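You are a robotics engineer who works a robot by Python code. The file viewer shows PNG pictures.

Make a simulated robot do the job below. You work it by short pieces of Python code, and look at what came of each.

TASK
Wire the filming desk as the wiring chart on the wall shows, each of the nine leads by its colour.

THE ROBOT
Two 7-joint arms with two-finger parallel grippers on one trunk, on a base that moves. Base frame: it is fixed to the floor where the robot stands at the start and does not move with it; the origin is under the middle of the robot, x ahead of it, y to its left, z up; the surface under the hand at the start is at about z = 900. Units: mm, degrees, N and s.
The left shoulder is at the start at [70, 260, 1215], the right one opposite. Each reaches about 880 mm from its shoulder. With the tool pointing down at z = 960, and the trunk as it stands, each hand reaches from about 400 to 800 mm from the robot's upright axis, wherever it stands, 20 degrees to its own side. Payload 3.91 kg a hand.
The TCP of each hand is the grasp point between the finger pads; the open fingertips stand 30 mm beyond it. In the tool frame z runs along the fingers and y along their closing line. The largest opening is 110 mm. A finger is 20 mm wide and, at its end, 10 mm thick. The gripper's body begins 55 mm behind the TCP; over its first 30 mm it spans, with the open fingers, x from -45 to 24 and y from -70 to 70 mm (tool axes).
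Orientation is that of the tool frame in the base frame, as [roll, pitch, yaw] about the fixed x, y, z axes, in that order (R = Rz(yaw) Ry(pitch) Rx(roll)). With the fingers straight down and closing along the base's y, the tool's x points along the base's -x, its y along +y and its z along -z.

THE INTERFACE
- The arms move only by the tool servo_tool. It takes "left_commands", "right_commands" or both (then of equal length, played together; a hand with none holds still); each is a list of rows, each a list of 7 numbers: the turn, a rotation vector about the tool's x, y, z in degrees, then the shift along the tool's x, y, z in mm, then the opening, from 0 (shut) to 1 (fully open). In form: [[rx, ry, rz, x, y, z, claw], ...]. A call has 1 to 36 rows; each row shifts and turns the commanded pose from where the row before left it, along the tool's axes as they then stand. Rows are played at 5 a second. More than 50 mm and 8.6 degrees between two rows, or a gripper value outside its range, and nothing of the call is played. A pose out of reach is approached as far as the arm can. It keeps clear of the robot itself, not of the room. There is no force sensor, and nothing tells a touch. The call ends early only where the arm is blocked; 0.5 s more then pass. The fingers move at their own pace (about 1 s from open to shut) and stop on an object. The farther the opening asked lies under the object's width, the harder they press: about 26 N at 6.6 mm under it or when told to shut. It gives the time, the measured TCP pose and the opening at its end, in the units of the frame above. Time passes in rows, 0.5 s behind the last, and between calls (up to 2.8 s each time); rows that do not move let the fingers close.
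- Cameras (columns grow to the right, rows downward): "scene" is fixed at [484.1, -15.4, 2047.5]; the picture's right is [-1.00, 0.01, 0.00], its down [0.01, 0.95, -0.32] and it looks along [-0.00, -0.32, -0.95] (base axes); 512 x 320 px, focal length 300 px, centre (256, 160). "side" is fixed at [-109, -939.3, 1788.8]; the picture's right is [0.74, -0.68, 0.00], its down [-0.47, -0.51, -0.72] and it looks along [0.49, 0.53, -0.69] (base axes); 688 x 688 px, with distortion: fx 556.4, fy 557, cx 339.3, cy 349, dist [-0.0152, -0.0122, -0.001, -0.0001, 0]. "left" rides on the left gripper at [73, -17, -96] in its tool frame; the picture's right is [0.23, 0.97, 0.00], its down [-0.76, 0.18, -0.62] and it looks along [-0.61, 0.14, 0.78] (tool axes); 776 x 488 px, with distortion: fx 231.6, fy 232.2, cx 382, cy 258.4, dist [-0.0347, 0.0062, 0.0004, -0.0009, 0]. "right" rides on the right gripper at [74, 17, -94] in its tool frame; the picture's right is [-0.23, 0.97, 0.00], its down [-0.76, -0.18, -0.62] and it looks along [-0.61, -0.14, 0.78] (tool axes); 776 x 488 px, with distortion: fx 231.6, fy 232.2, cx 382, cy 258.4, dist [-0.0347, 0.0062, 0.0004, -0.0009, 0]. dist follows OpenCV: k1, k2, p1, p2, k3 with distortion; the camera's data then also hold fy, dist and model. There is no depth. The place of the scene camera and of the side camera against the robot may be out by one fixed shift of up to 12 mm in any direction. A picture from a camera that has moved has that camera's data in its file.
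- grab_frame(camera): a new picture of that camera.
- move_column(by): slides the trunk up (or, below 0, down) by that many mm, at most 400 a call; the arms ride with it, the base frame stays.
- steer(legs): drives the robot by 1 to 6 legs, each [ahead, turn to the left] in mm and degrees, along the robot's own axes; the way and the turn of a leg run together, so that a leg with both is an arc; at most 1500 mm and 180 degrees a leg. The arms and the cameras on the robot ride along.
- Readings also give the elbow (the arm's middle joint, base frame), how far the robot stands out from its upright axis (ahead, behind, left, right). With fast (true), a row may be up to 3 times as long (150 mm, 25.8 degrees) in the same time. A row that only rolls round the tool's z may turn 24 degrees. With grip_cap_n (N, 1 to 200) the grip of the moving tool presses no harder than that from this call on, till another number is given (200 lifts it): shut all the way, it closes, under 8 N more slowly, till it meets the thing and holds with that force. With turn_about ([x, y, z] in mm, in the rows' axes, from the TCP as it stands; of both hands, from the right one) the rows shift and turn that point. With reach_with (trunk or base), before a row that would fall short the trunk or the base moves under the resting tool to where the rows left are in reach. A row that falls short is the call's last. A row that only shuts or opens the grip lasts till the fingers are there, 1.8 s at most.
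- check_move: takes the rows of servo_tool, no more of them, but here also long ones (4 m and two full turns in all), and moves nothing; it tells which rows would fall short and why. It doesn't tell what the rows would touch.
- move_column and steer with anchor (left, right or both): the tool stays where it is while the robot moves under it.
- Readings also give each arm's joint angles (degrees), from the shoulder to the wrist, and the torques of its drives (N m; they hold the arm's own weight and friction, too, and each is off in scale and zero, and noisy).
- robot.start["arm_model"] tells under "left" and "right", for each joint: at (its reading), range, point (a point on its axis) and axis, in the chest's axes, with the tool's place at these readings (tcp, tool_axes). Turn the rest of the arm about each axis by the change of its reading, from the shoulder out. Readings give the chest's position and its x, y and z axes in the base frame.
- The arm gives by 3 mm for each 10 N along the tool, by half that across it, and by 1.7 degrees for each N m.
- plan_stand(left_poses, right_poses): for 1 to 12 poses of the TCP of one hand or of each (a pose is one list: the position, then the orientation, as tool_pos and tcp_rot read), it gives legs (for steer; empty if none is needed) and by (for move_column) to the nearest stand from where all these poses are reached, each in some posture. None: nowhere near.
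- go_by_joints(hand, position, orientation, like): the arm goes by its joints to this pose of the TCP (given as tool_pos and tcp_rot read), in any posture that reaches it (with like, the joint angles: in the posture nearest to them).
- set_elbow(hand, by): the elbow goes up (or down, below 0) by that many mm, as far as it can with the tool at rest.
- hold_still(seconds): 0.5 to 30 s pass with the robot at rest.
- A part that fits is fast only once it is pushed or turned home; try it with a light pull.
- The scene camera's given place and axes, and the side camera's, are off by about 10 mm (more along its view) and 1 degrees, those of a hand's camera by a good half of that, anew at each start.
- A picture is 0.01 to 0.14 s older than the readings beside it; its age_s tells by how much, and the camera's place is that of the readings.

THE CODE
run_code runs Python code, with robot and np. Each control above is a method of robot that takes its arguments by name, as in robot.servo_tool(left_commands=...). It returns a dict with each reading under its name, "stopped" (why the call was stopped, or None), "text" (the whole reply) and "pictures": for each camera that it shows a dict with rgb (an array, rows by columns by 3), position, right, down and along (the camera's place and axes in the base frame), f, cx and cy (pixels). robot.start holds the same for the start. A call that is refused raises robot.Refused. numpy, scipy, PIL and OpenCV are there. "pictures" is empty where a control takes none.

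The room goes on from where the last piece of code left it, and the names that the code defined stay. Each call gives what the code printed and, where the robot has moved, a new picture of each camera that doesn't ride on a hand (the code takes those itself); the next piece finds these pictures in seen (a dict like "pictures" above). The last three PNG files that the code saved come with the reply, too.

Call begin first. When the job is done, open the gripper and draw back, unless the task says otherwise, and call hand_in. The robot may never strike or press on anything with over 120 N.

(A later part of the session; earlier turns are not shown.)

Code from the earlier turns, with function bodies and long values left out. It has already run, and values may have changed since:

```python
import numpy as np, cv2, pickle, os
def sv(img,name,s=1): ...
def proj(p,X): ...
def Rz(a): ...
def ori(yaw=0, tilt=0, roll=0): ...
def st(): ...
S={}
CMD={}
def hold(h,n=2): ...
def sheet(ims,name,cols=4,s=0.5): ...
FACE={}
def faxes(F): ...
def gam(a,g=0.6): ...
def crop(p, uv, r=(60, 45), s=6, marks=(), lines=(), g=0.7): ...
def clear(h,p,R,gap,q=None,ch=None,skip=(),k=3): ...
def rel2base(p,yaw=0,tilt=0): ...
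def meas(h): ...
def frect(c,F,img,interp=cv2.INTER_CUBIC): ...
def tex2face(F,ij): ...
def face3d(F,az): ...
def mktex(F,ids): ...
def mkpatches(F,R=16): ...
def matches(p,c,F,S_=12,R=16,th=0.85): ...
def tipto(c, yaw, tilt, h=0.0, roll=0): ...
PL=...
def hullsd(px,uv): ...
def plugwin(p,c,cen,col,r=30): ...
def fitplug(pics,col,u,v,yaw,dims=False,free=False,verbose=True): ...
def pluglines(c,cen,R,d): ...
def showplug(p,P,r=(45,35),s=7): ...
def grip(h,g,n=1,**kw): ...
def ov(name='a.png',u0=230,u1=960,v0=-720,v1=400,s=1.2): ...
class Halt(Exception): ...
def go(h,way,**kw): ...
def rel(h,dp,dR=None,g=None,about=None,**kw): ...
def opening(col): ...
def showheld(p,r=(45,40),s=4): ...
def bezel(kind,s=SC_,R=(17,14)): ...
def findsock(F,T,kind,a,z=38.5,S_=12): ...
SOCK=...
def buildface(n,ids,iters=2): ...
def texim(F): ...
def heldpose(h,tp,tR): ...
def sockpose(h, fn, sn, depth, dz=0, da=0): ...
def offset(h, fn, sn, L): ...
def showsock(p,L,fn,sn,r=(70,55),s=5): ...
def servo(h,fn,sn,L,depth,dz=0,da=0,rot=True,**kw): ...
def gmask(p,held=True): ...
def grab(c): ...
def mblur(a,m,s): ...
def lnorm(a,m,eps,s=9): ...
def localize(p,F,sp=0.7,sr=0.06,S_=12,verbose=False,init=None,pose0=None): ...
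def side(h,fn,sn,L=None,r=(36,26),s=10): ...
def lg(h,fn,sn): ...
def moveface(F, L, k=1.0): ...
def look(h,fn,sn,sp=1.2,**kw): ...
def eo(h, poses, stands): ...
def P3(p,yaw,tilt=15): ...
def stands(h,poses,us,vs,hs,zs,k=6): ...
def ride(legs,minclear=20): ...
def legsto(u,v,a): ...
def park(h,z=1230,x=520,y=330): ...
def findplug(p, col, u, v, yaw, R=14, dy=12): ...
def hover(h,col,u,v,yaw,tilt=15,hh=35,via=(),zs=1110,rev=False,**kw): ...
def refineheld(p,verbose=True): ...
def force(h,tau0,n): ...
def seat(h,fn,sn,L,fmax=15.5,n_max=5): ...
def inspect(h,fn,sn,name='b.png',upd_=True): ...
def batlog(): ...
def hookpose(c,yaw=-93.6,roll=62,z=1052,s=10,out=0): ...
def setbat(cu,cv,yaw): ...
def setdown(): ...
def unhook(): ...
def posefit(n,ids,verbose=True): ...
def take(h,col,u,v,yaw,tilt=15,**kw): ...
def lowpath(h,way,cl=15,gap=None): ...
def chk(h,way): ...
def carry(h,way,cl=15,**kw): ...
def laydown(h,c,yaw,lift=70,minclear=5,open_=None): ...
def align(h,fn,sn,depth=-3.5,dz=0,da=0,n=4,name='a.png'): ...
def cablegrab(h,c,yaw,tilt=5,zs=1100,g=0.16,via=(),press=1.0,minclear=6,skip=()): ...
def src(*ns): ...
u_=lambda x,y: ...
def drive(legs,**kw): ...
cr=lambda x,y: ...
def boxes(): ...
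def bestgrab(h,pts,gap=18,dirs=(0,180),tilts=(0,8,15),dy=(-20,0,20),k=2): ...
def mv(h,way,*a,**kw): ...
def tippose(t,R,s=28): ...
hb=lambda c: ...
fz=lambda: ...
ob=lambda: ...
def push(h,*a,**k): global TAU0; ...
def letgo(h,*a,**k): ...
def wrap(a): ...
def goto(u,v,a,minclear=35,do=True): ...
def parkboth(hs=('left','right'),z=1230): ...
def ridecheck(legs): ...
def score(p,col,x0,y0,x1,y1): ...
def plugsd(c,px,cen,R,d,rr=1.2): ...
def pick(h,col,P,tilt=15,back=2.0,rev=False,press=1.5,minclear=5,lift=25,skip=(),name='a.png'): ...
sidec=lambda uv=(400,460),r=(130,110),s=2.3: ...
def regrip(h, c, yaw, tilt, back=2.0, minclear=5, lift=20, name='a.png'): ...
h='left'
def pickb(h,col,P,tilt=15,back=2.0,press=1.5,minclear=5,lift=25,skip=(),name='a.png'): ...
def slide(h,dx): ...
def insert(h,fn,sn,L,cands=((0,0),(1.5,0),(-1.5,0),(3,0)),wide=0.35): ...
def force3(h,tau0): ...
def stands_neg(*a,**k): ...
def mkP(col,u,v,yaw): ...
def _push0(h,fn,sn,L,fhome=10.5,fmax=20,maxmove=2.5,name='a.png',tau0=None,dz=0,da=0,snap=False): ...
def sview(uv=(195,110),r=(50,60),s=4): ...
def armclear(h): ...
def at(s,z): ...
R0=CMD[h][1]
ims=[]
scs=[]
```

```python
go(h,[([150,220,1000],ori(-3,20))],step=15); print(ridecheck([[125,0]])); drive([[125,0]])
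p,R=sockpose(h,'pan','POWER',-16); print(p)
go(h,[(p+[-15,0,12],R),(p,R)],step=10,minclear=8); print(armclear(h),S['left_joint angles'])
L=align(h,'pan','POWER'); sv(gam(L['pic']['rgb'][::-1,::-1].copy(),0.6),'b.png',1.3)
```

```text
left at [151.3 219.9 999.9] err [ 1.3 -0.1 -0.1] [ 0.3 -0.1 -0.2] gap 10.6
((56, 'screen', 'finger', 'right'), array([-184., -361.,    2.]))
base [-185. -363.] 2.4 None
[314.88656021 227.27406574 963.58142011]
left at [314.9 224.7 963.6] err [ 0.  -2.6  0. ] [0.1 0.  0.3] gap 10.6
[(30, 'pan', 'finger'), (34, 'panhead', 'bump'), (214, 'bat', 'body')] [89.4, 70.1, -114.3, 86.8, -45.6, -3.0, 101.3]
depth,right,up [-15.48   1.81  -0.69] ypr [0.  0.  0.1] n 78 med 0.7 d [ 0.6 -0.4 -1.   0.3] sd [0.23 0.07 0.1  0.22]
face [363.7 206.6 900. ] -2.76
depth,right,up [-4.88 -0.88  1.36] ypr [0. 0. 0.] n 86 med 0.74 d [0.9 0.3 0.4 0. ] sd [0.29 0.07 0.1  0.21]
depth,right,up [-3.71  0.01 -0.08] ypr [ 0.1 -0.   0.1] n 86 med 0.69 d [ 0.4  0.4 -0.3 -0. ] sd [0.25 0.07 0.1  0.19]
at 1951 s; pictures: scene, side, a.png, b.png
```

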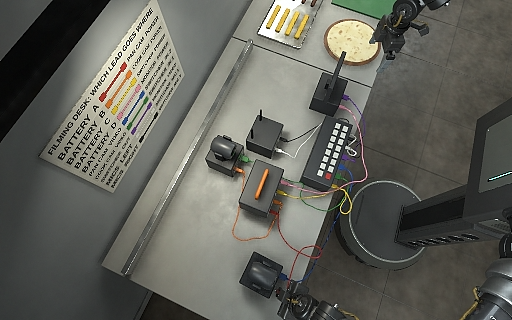

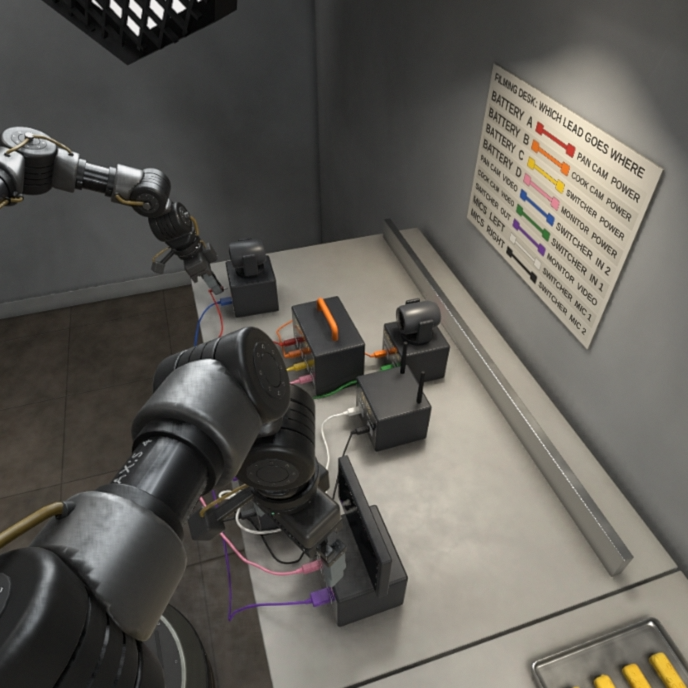

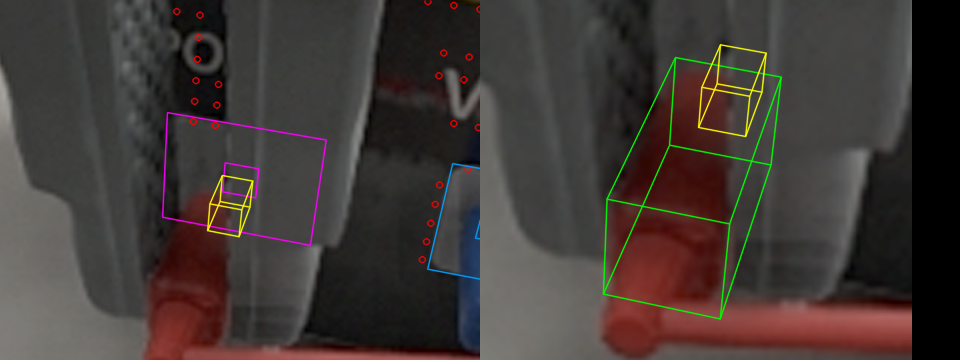

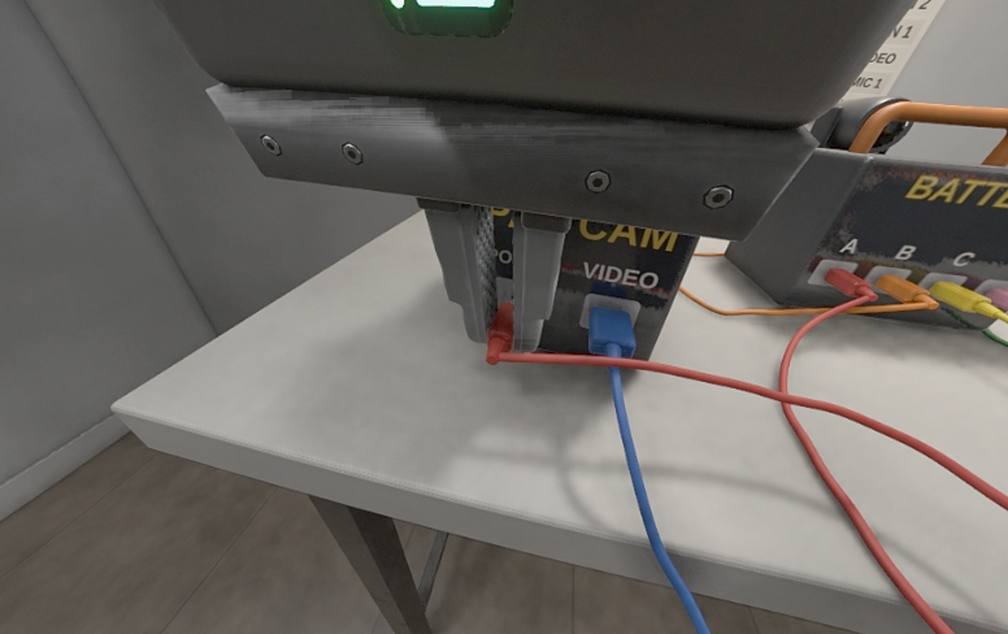

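```python
L=insert(h,'pan','POWER',L,cands=((0,0),(1.5,0),(-1.5,0)),wide=0.3)
```

```text
-0N(z-0) -2.0(0.3,0.4) | -0N(z1) -0.1(0.5,-0.0) | 0N(z2) 1.3(0.0,-0.6) | 3N(z4) 2.4(0.0,-0.6) | 3N(z2) 3.4(0.0,-0.6) | 5N(z1) 3.9(-0.0,-0.5) | 6N(z-1) 5.1(0.0,-0.6) | 8N(z-1) 5.9(-0.0,-0.6) | 7N(z-1) 9.0(-0.0,-0.6) | 6N(z-1) 9.7(0.0,-0.6) | 8N(z-0) 10.1(-0.0,-0.7) | 9N(z-1) 10.2(0.0,-0.7) | 11N(z-2) 10.1(0.0,-0.7)
END home snap True ypr [0.  0.7 0.1] n 96
face [363.1 206.7 900. ] -2.82
pull F -5.2 depth,right,up [10.26  0.04 -0.59] ypr [ 0.1 -0.5  0.1] n 95 med 0.77 d [ 0.2  0.1 -1.2  0.1] sd [0.34 0.07 0.1  0.27]
loc n 167 med 0.78 d [ 0.04 -0.2  -0.2 ] [ 0.    0.03  0.   -0.15] sd [0.12 0.05 0.08 0.13]
face [363.1 206.9 900. ] -2.97
at 1964 s; pictures: scene, side, a.png, b.png
```

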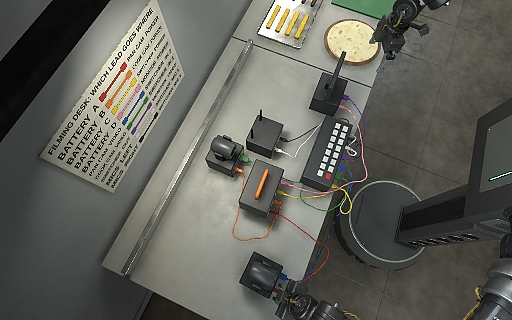

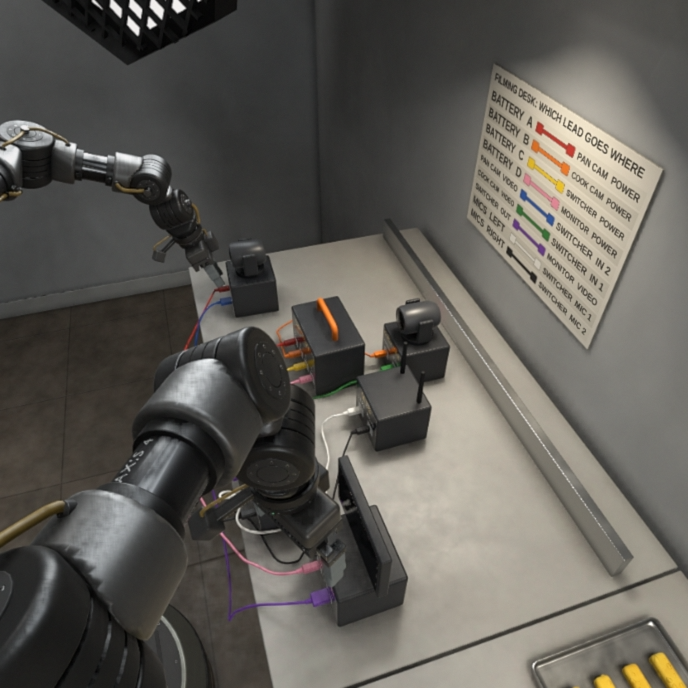

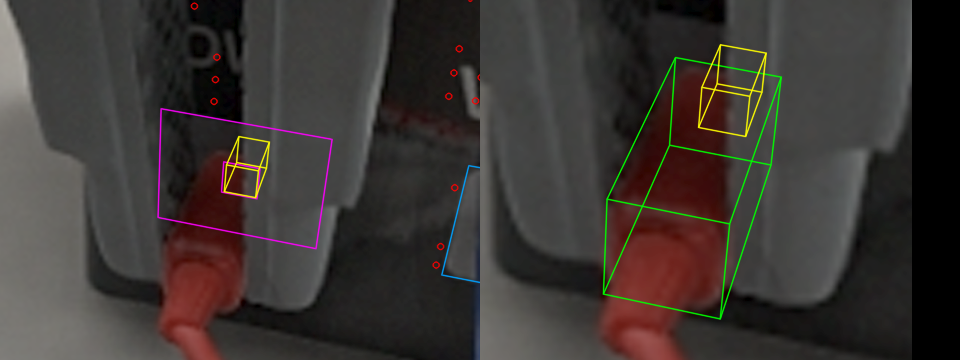

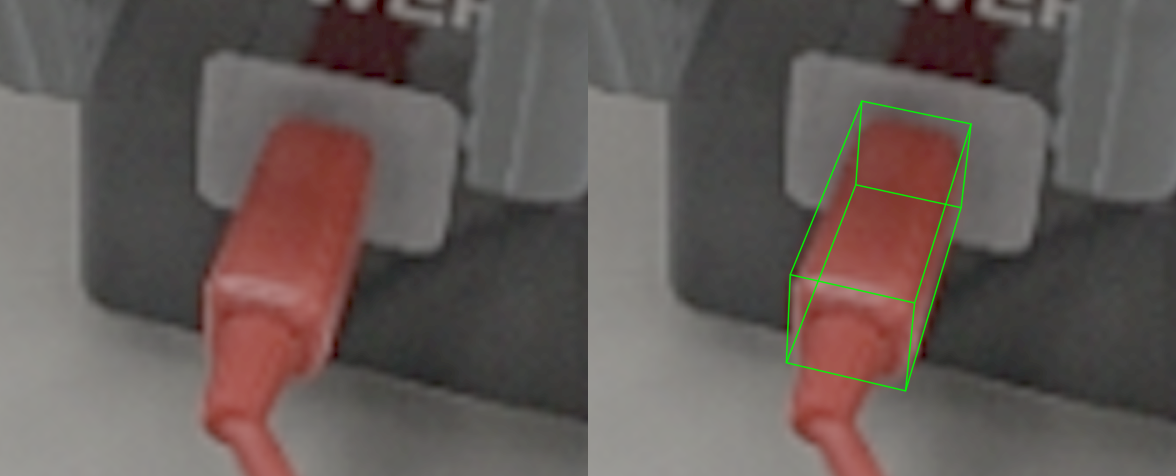

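```python
def check(h,fn,names=None,a=None,s=5,r=(30,30)):
    F=FACE[fn]; a=grab(h) if a is None else a; L=localize(a,F,2.5,sy=2,verbose=True)
    if L['n']>30: moveface(F,L)
    c=localize(a,F,1.0)['cam']; ims=[]
    for sn,kind,_ in SOCK[fn]:
        if names and sn not in names: continue
        d=PL[kind]; cen=face3d(F,F['sock'][sn])-faxes(F)[0]*d['L']/2; uv=proj(c,cen)
        ims.append(np.vstack([crop(a,uv,r,s,g=0.5),crop(a,uv,r,s,g=0.5,lines=[l for l in pluglines(c,cen,Rz(F['yaw']),d) if l[2]==(0,255,0)])]))
    return ims,a
def viewpose(fn,sns,back=40,z=1020,tilt=15):
    F=FACE[fn]; c=np.mean([face3d(F,F['sock'][s]) for s in sns],0); n,_=faxes(F); p=c-n*back; p[2]=z; return p,ori(F['yaw'],tilt)
go(h,[(CMD[h][0]+[-12,0,25],CMD[h][1]),viewpose('pan',['POWER','VIDEO'],42,1020,20)+(1.0,)],step=15,minclear=3); i1,a1=check(h,'pan')
p,R=viewpose('bat',['A','B','C','D'],45,1035)
go(h,[([290,170,1090],R),([330,30,1100],R),(p+[0,0,60],R),(p,R)],step=25,minclear=8); i2,a2=check(h,'bat')
sv(np.hstack(i1+i2),'a.png',0.85); sheet([gam(x['rgb'][::-1,::-1].copy(),0.6) for x in (a1,a2)],'b.png',2,1)
```

```text
left at [ 319.6  203.4 1021.2] err [-1.1  0.7  1.2] [-0.  -0.1  0.1] gap 110.1
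loc n 224 med 0.7 d [-0.55 -0.02 -0.04] [ 0.03 -0.01 -0.    0.01] sd [0.13 0.07 0.09 0.11]
face [363.6 206.9 900. ] -2.96
left at [ 432.4  -76.2 1035.9] err [ 0.6 -1.1  0.9] [ 0.3 -0.2 -0.1] gap 110.1
loc n 257 med 0.67 d [0.93 0.08 0.45] [ 0.01  0.06 -0.    0.05] sd [0.11 0.07 0.07 0.08]
face [475.9 -75.8 900. ] 1.85
at 1970 s; pictures: scene, side, a.png, b.png
```

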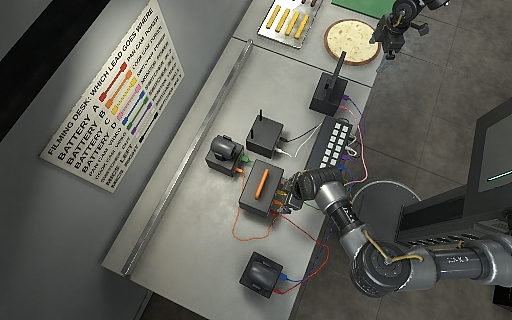

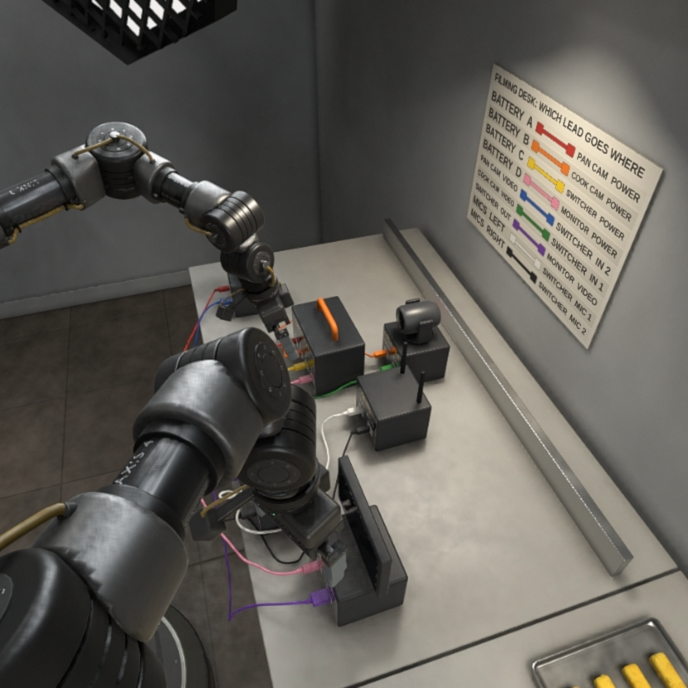

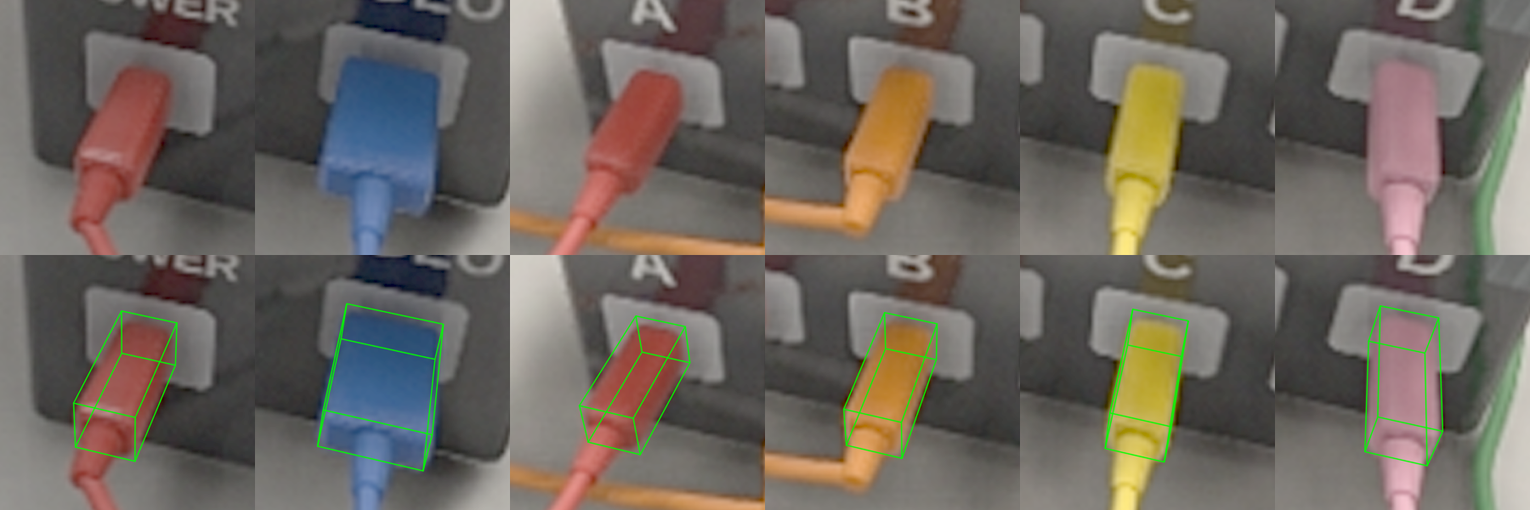

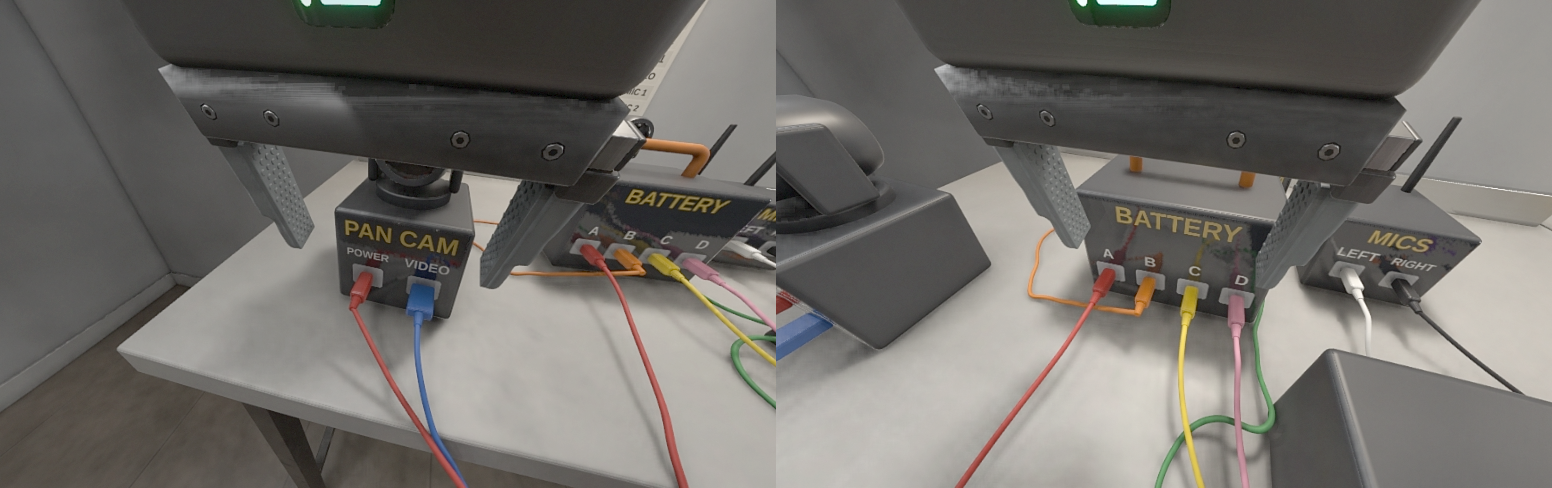

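```python
p,R=viewpose('mic',['LEFT','RIGHT'],45,1045)
go(h,[(CMD[h][0]+[0,0,70],CMD[h][1]),(p+[0,0,60],R),(p,R)],step=25,minclear=8); i1,a1=check(h,'mic')
go(h,[(p+[0,0,110],R)],step=25,minclear=8); drive([[60,0]])
p,R=viewpose('cook',['POWER','VIDEO'],45,1100,10); print(p,clear(h,p,R,110))
go(h,[([560,-150,1160],R),(p+[0,0,40],R),(p,R)],step=25,minclear=8); i2,a2=check(h,'cook',s=7.5,r=(20,20))
sv(np.hstack(i1+i2),'a.png',1); sheet([gam(x['rgb'][::-1,::-1].copy(),0.6) for x in (a1,a2)],'b.png',2,1)
```

```text
left at [ 501.5 -273.  1046.7] err [-1.  -1.   1.7] [-0.2  0.2 -0. ] gap 110.1
loc n 179 med 0.79 d [ 1.66  0.27 -1.07] [-0.04  0.02  0.   -0.12] sd [0.16 0.09 0.12 0.09]
face [ 545.8 -267.6  900. ] 0.14
left at [ 503.8 -270.4 1155.9] err [1.4 1.6 0.9] [-0.2  0.2 -0. ] gap 110.1
base [-125. -357.] 2.6 None
[ 608.66232464 -135.60164915 1100.        ] [(29, 'ant', 'finger'), (40, 'cookhead', 'finger'), (53, 'bat', 'finger')]
left at [ 607.5 -136.9 1099.5] err [-1.2 -1.3 -0.5] [0.2 0.1 0.1] gap 110.1
loc n 140 med 0.91 d [ 0.13  0.4  -0.63] [-0.07 -0.    0.    0.08] sd [0.19 0.13 0.19 0.08]
face [ 653.5 -136.9  900. ] -1.13
at 1982 s; pictures: scene, side, a.png, b.png
```

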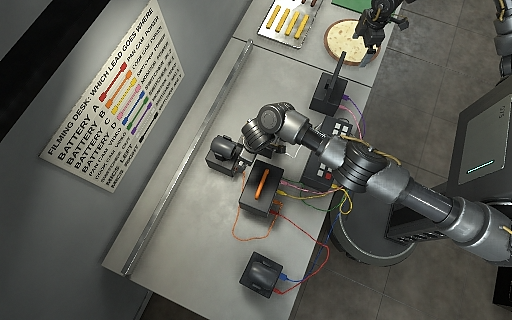

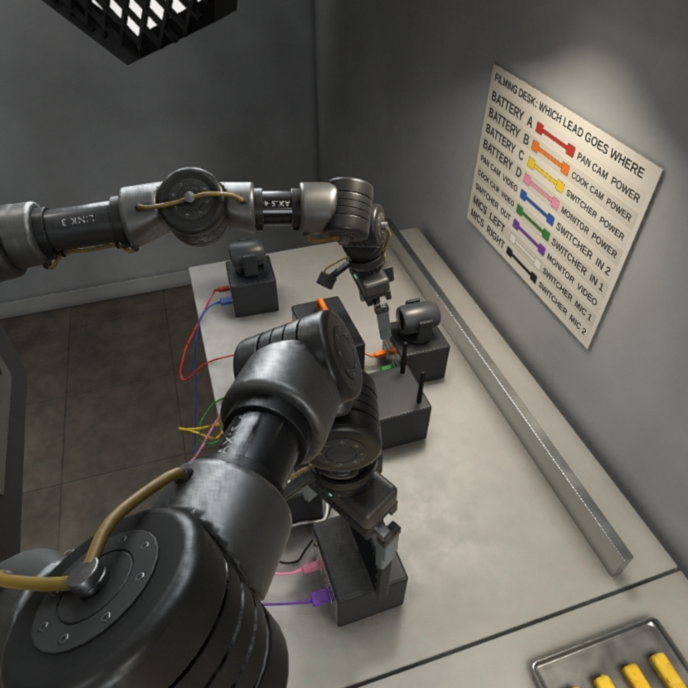

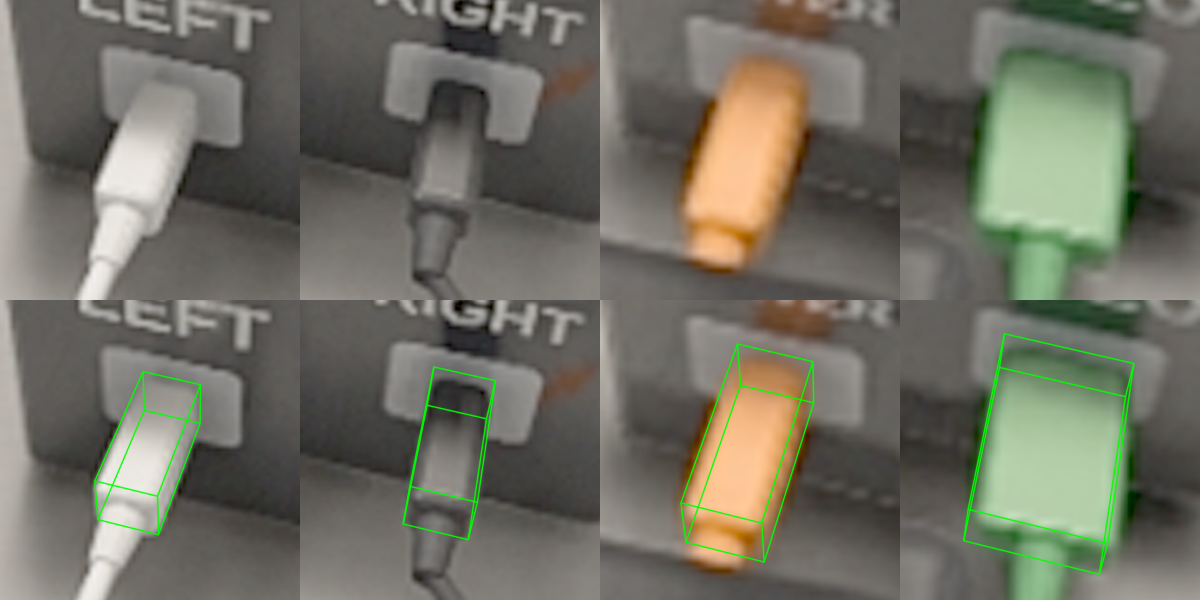

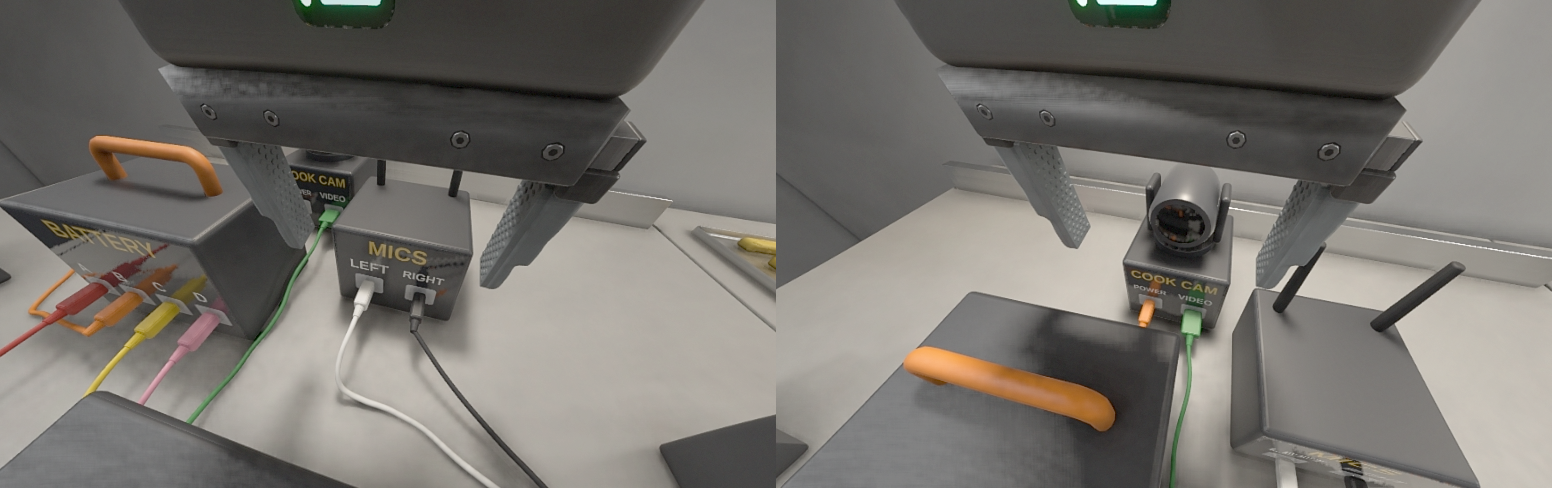

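```python
go(h,[(p+[0,0,70],R),([520,-130,1180],R)],step=25,minclear=8); print(ridecheck([[-220,0]])); drive([[-220,0]])
p,R=viewpose('sw',['POWER','IN1','IN2'],35,1045,12)
go(h,[(p+[0,0,70],R),(p,R)],step=25,minclear=8); i1,a1=check(h,'sw',['POWER','IN1','IN2'])
go(h,[(p+[0,0,90],R)],step=25,minclear=8); parkboth(('left',))
g='right'; p,R=viewpose('mon',['POWER','VIDEO'],45,1035,15)
go(g,[(p+[-30,0,100],R),(p,R)],step=25,minclear=8); i3,a3=check(g,'mon')
q,R2=viewpose('sw',['OUT','MIC1','MIC2'],35,1045,12)
go(g,[(p+[-50,0,50],R),(q+[0,0,40],R2),(q,R2)],step=25,minclear=8); i2,a2=check(g,'sw',['OUT','MIC1','MIC2'])
sv(np.hstack(i1+i2),'a.png',0.85); sv(np.hstack(i3),'c.png',1); sheet([gam(x['rgb'][::-1,::-1].copy(),0.6) for x in (a1,a2,a3)],'b.png',2,1)
```

```text
left at [ 521.7 -130.  1179.3] err [ 1.7 -0.  -0.7] [0.2 0.1 0.1] gap 110.1
((41, 'screen', 'finger', 'right'), array([-345., -367.,    3.]))
base [-341. -370.] 2.7 None
left at [ 266.4 -237.7 1047.9] err [-0.9 -0.3  2.9] [ 0.  -0.1 -0.3] gap 110.1
loc n 452 med 0.71 d [-0.31  1.25 -0.61] [ 0.05  0.01  0.   -0.15] sd [0.11 0.07 0.1  0.07]
face [ 302.8 -292.4  900. ] 0.18
left at [ 265.3 -236.4 1135.4] err [-2.   1.   0.4] [0.1 0.  0.4] gap 110.1
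left at [ 152.4  -76.2 1227. ] err [-2.9  0.4 -3. ] [ 0. -0. -0.] gap 110.1
right at [ 333.9 -553.2 1036.1] err [-0.5  0.6  1.1] [-0.   0.2  0.1] gap 110.0
loc n 222 med 0.67 d [ 0.    0.26 -0.39] [ 0.02  0.01 -0.    0.17] sd [0.13 0.08 0.11 0.09]
face [ 379.7 -569.4  900. ] 1.08
right at [ 268.4 -363.2 1045.3] err [0.3 1.4 0.3] [ 0.  -0.2  0. ] gap 110.0
loc n 408 med 0.74 d [ 0.28 -0.17 -0.39] [ 0.06  0.02 -0.    0.12] sd [0.1  0.08 0.1  0.07]
face [ 302.4 -292.3  900. ] 0.29
at 1999 s; pictures: scene, side, a.png, c.png, b.png
```

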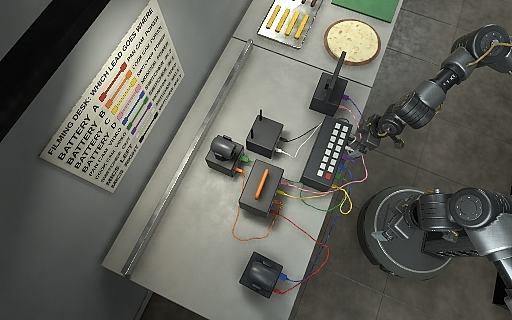

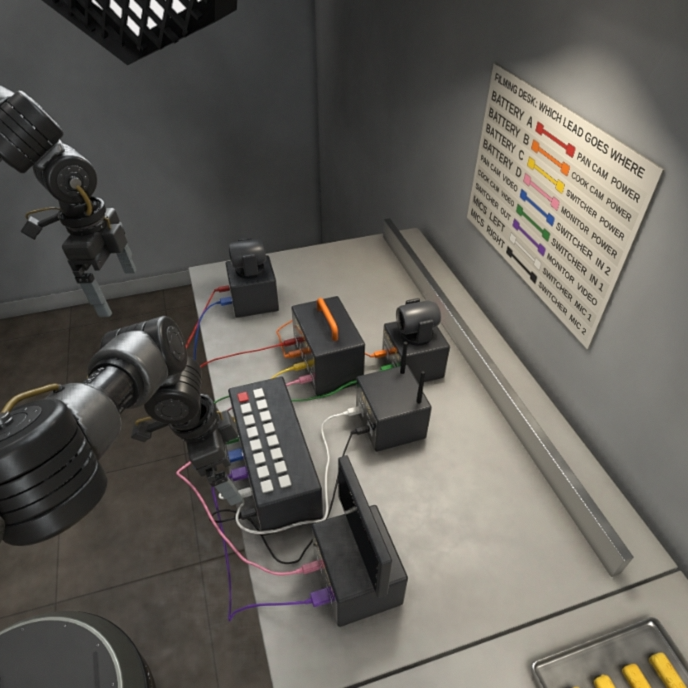

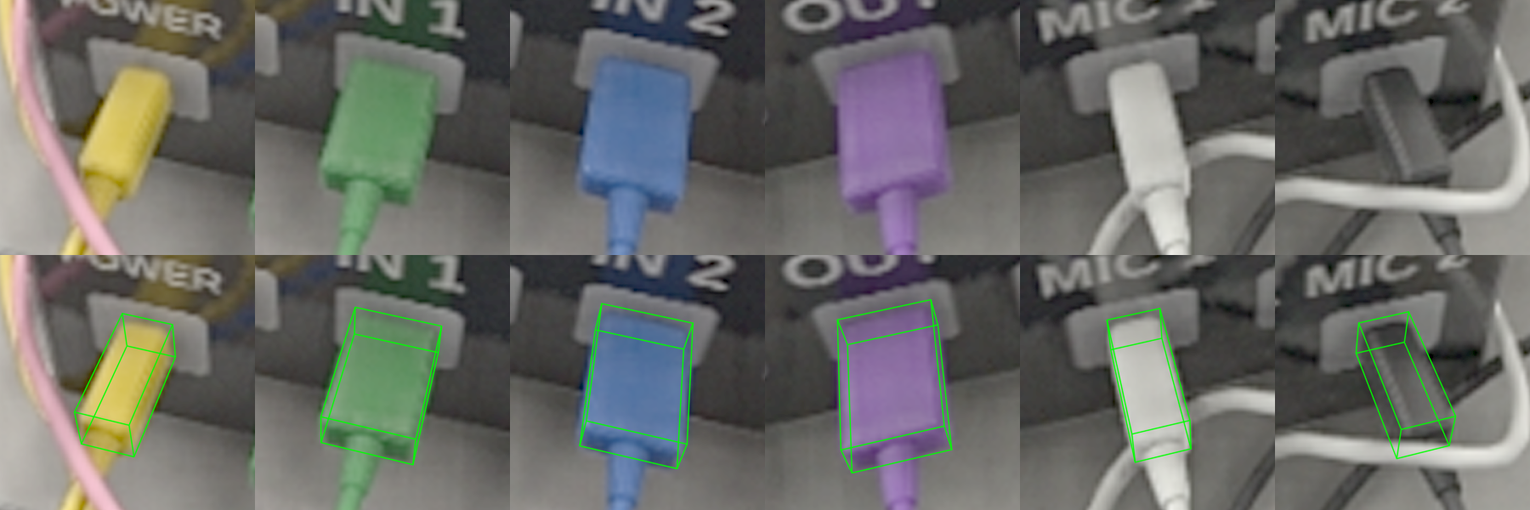

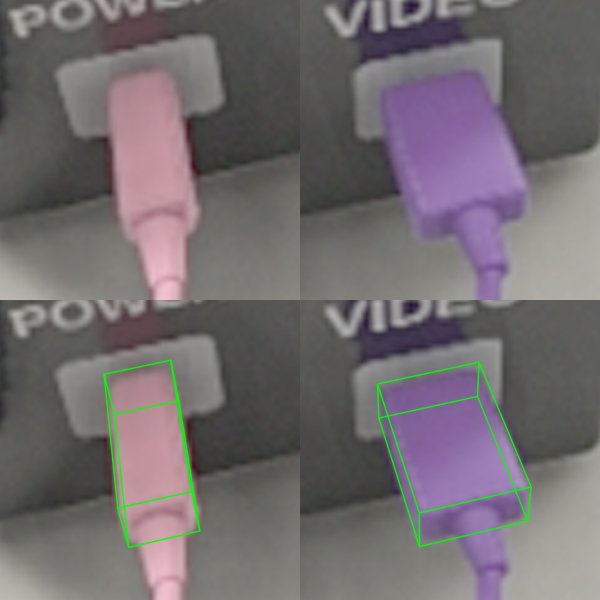

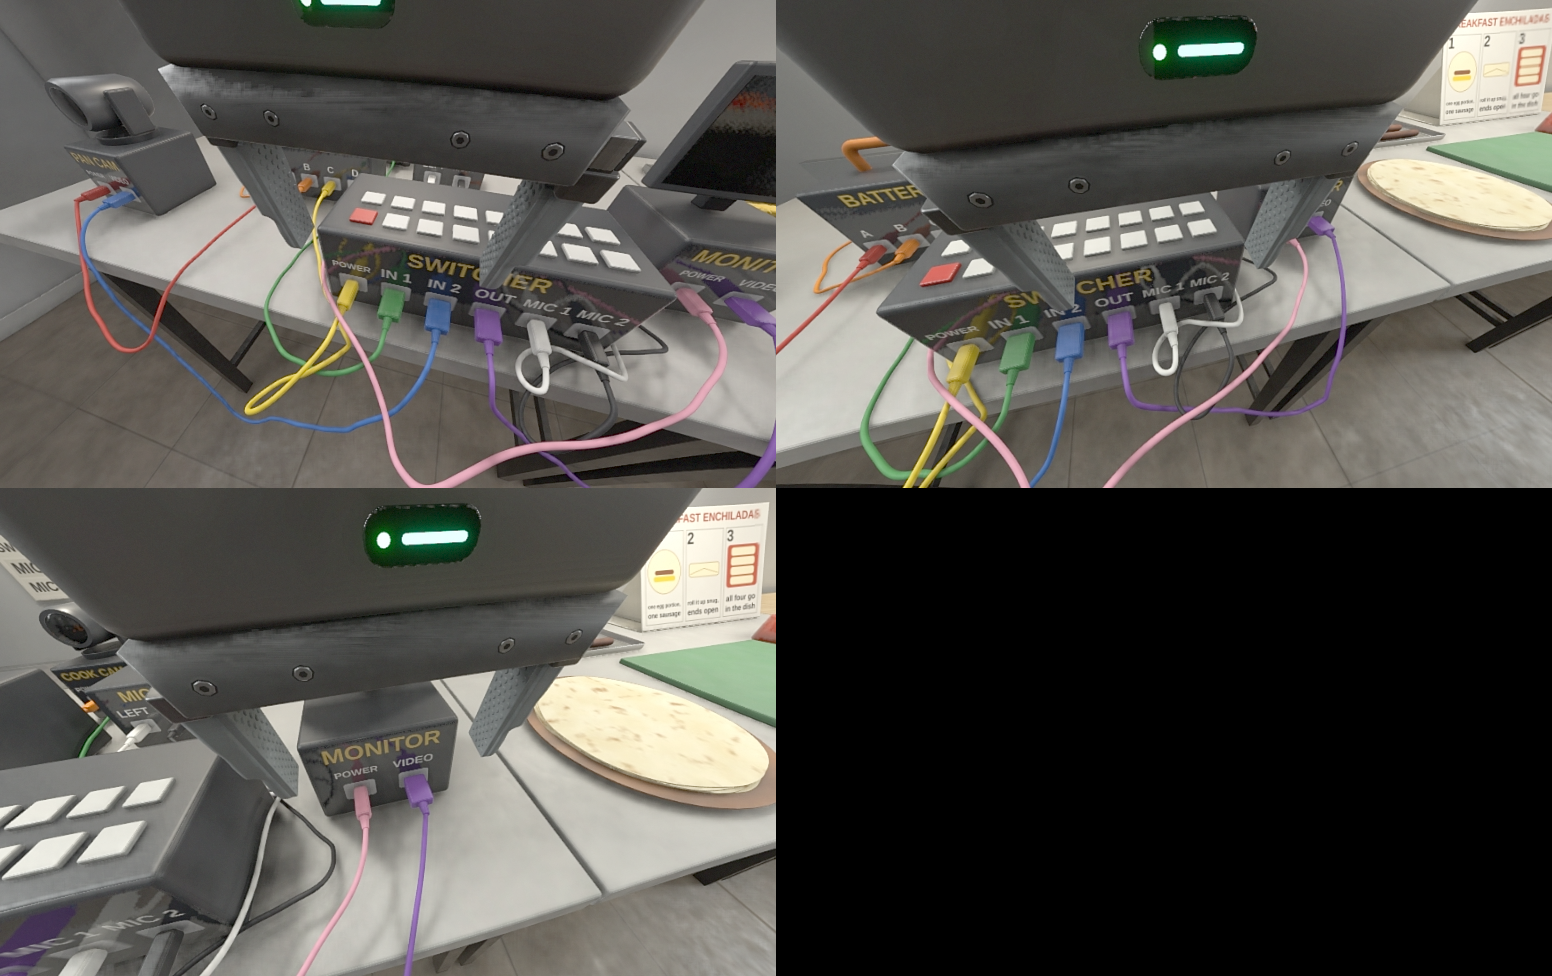

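```python
go(g,[(q+[-10,0,100],R2)],step=25,minclear=8); parkboth(('right',)); hold(3) if False else robot.hold_still(seconds=3)
st(); sc=grab('scene'); sd=grab('side')
s0=robot.start['pictures']['scene']['rgb']; s1=sc['rgb']
f=lambda x:cv2.resize(x[30:310,170:400],None,fx=3,fy=3,interpolation=cv2.INTER_CUBIC)
sv(np.hstack([f(s0),f(s1)]),'a.png',1)
M=cv2.getPerspectiveTransform(np.float32([[495,63],[664,168],[590,350],[462,228]]),np.float32([[0,0],[900,0],[900,700],[0,700]]))
sv(cv2.warpPerspective(sd['rgb'],M,(900,700),flags=cv2.INTER_CUBIC),'b.png',1)
```

```text
right at [ 255.5 -363.7 1144.3] err [-2.5  1.  -0.7] [ 0.  -0.3  0. ] gap 110.0
left [ 152.6  -76.5 1229.2] ytr [-22.1   4.9   0.1] gap 110.1 q [128.8, 36.6, -117.8, 110.6, -72.6, 23.7, 136.5] elb [ -35.  109. 1522.]
right [ 181.5 -616.  1229.1] ytr [27.7  5.   0.1] gap 110.0 q [128.8, 36.0, -118.4, 109.6, -72.1, 24.0, 135.9] elb [  12. -817. 1521.]
base [-341. -370.] 2.7 chest z 1332.0 t 2002.4 None
at 2005 s; pictures: scene, side, a.png, b.png
```

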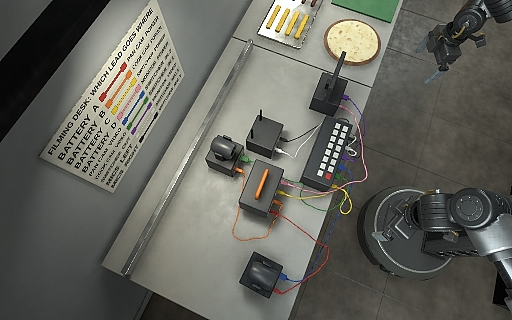

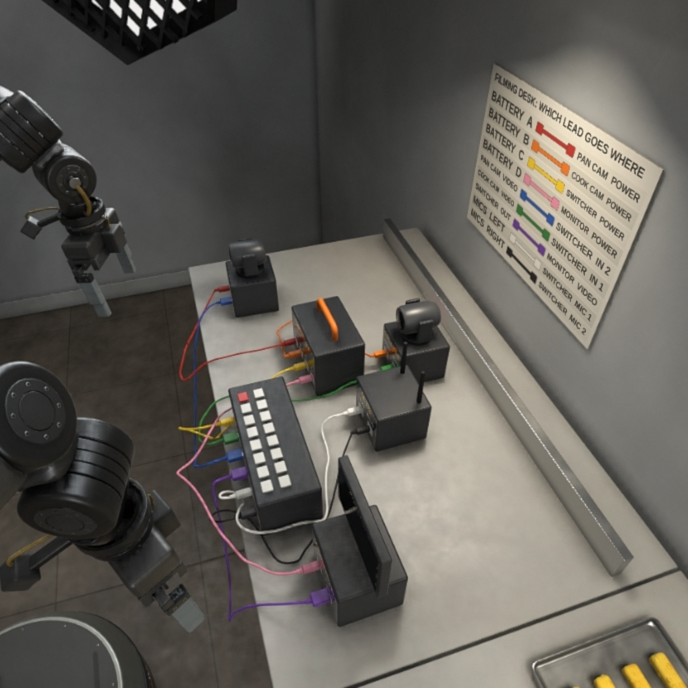

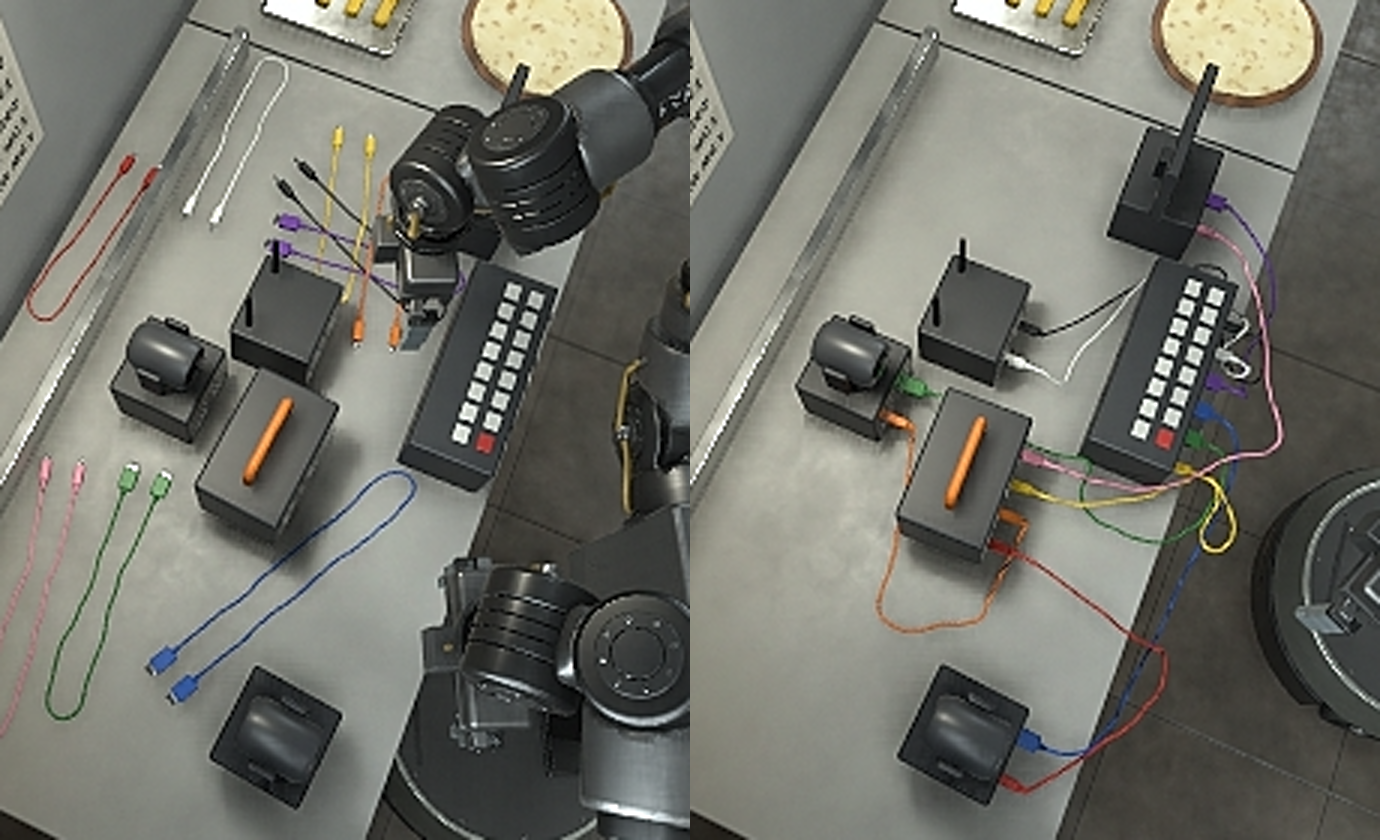

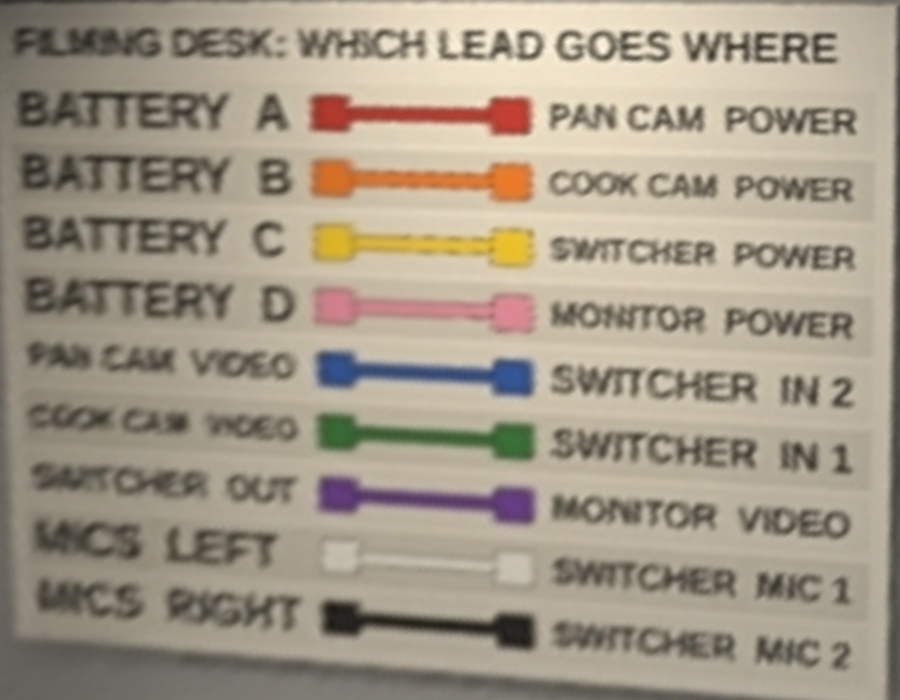

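Request:
hand_in()

```text
Handed in.
```

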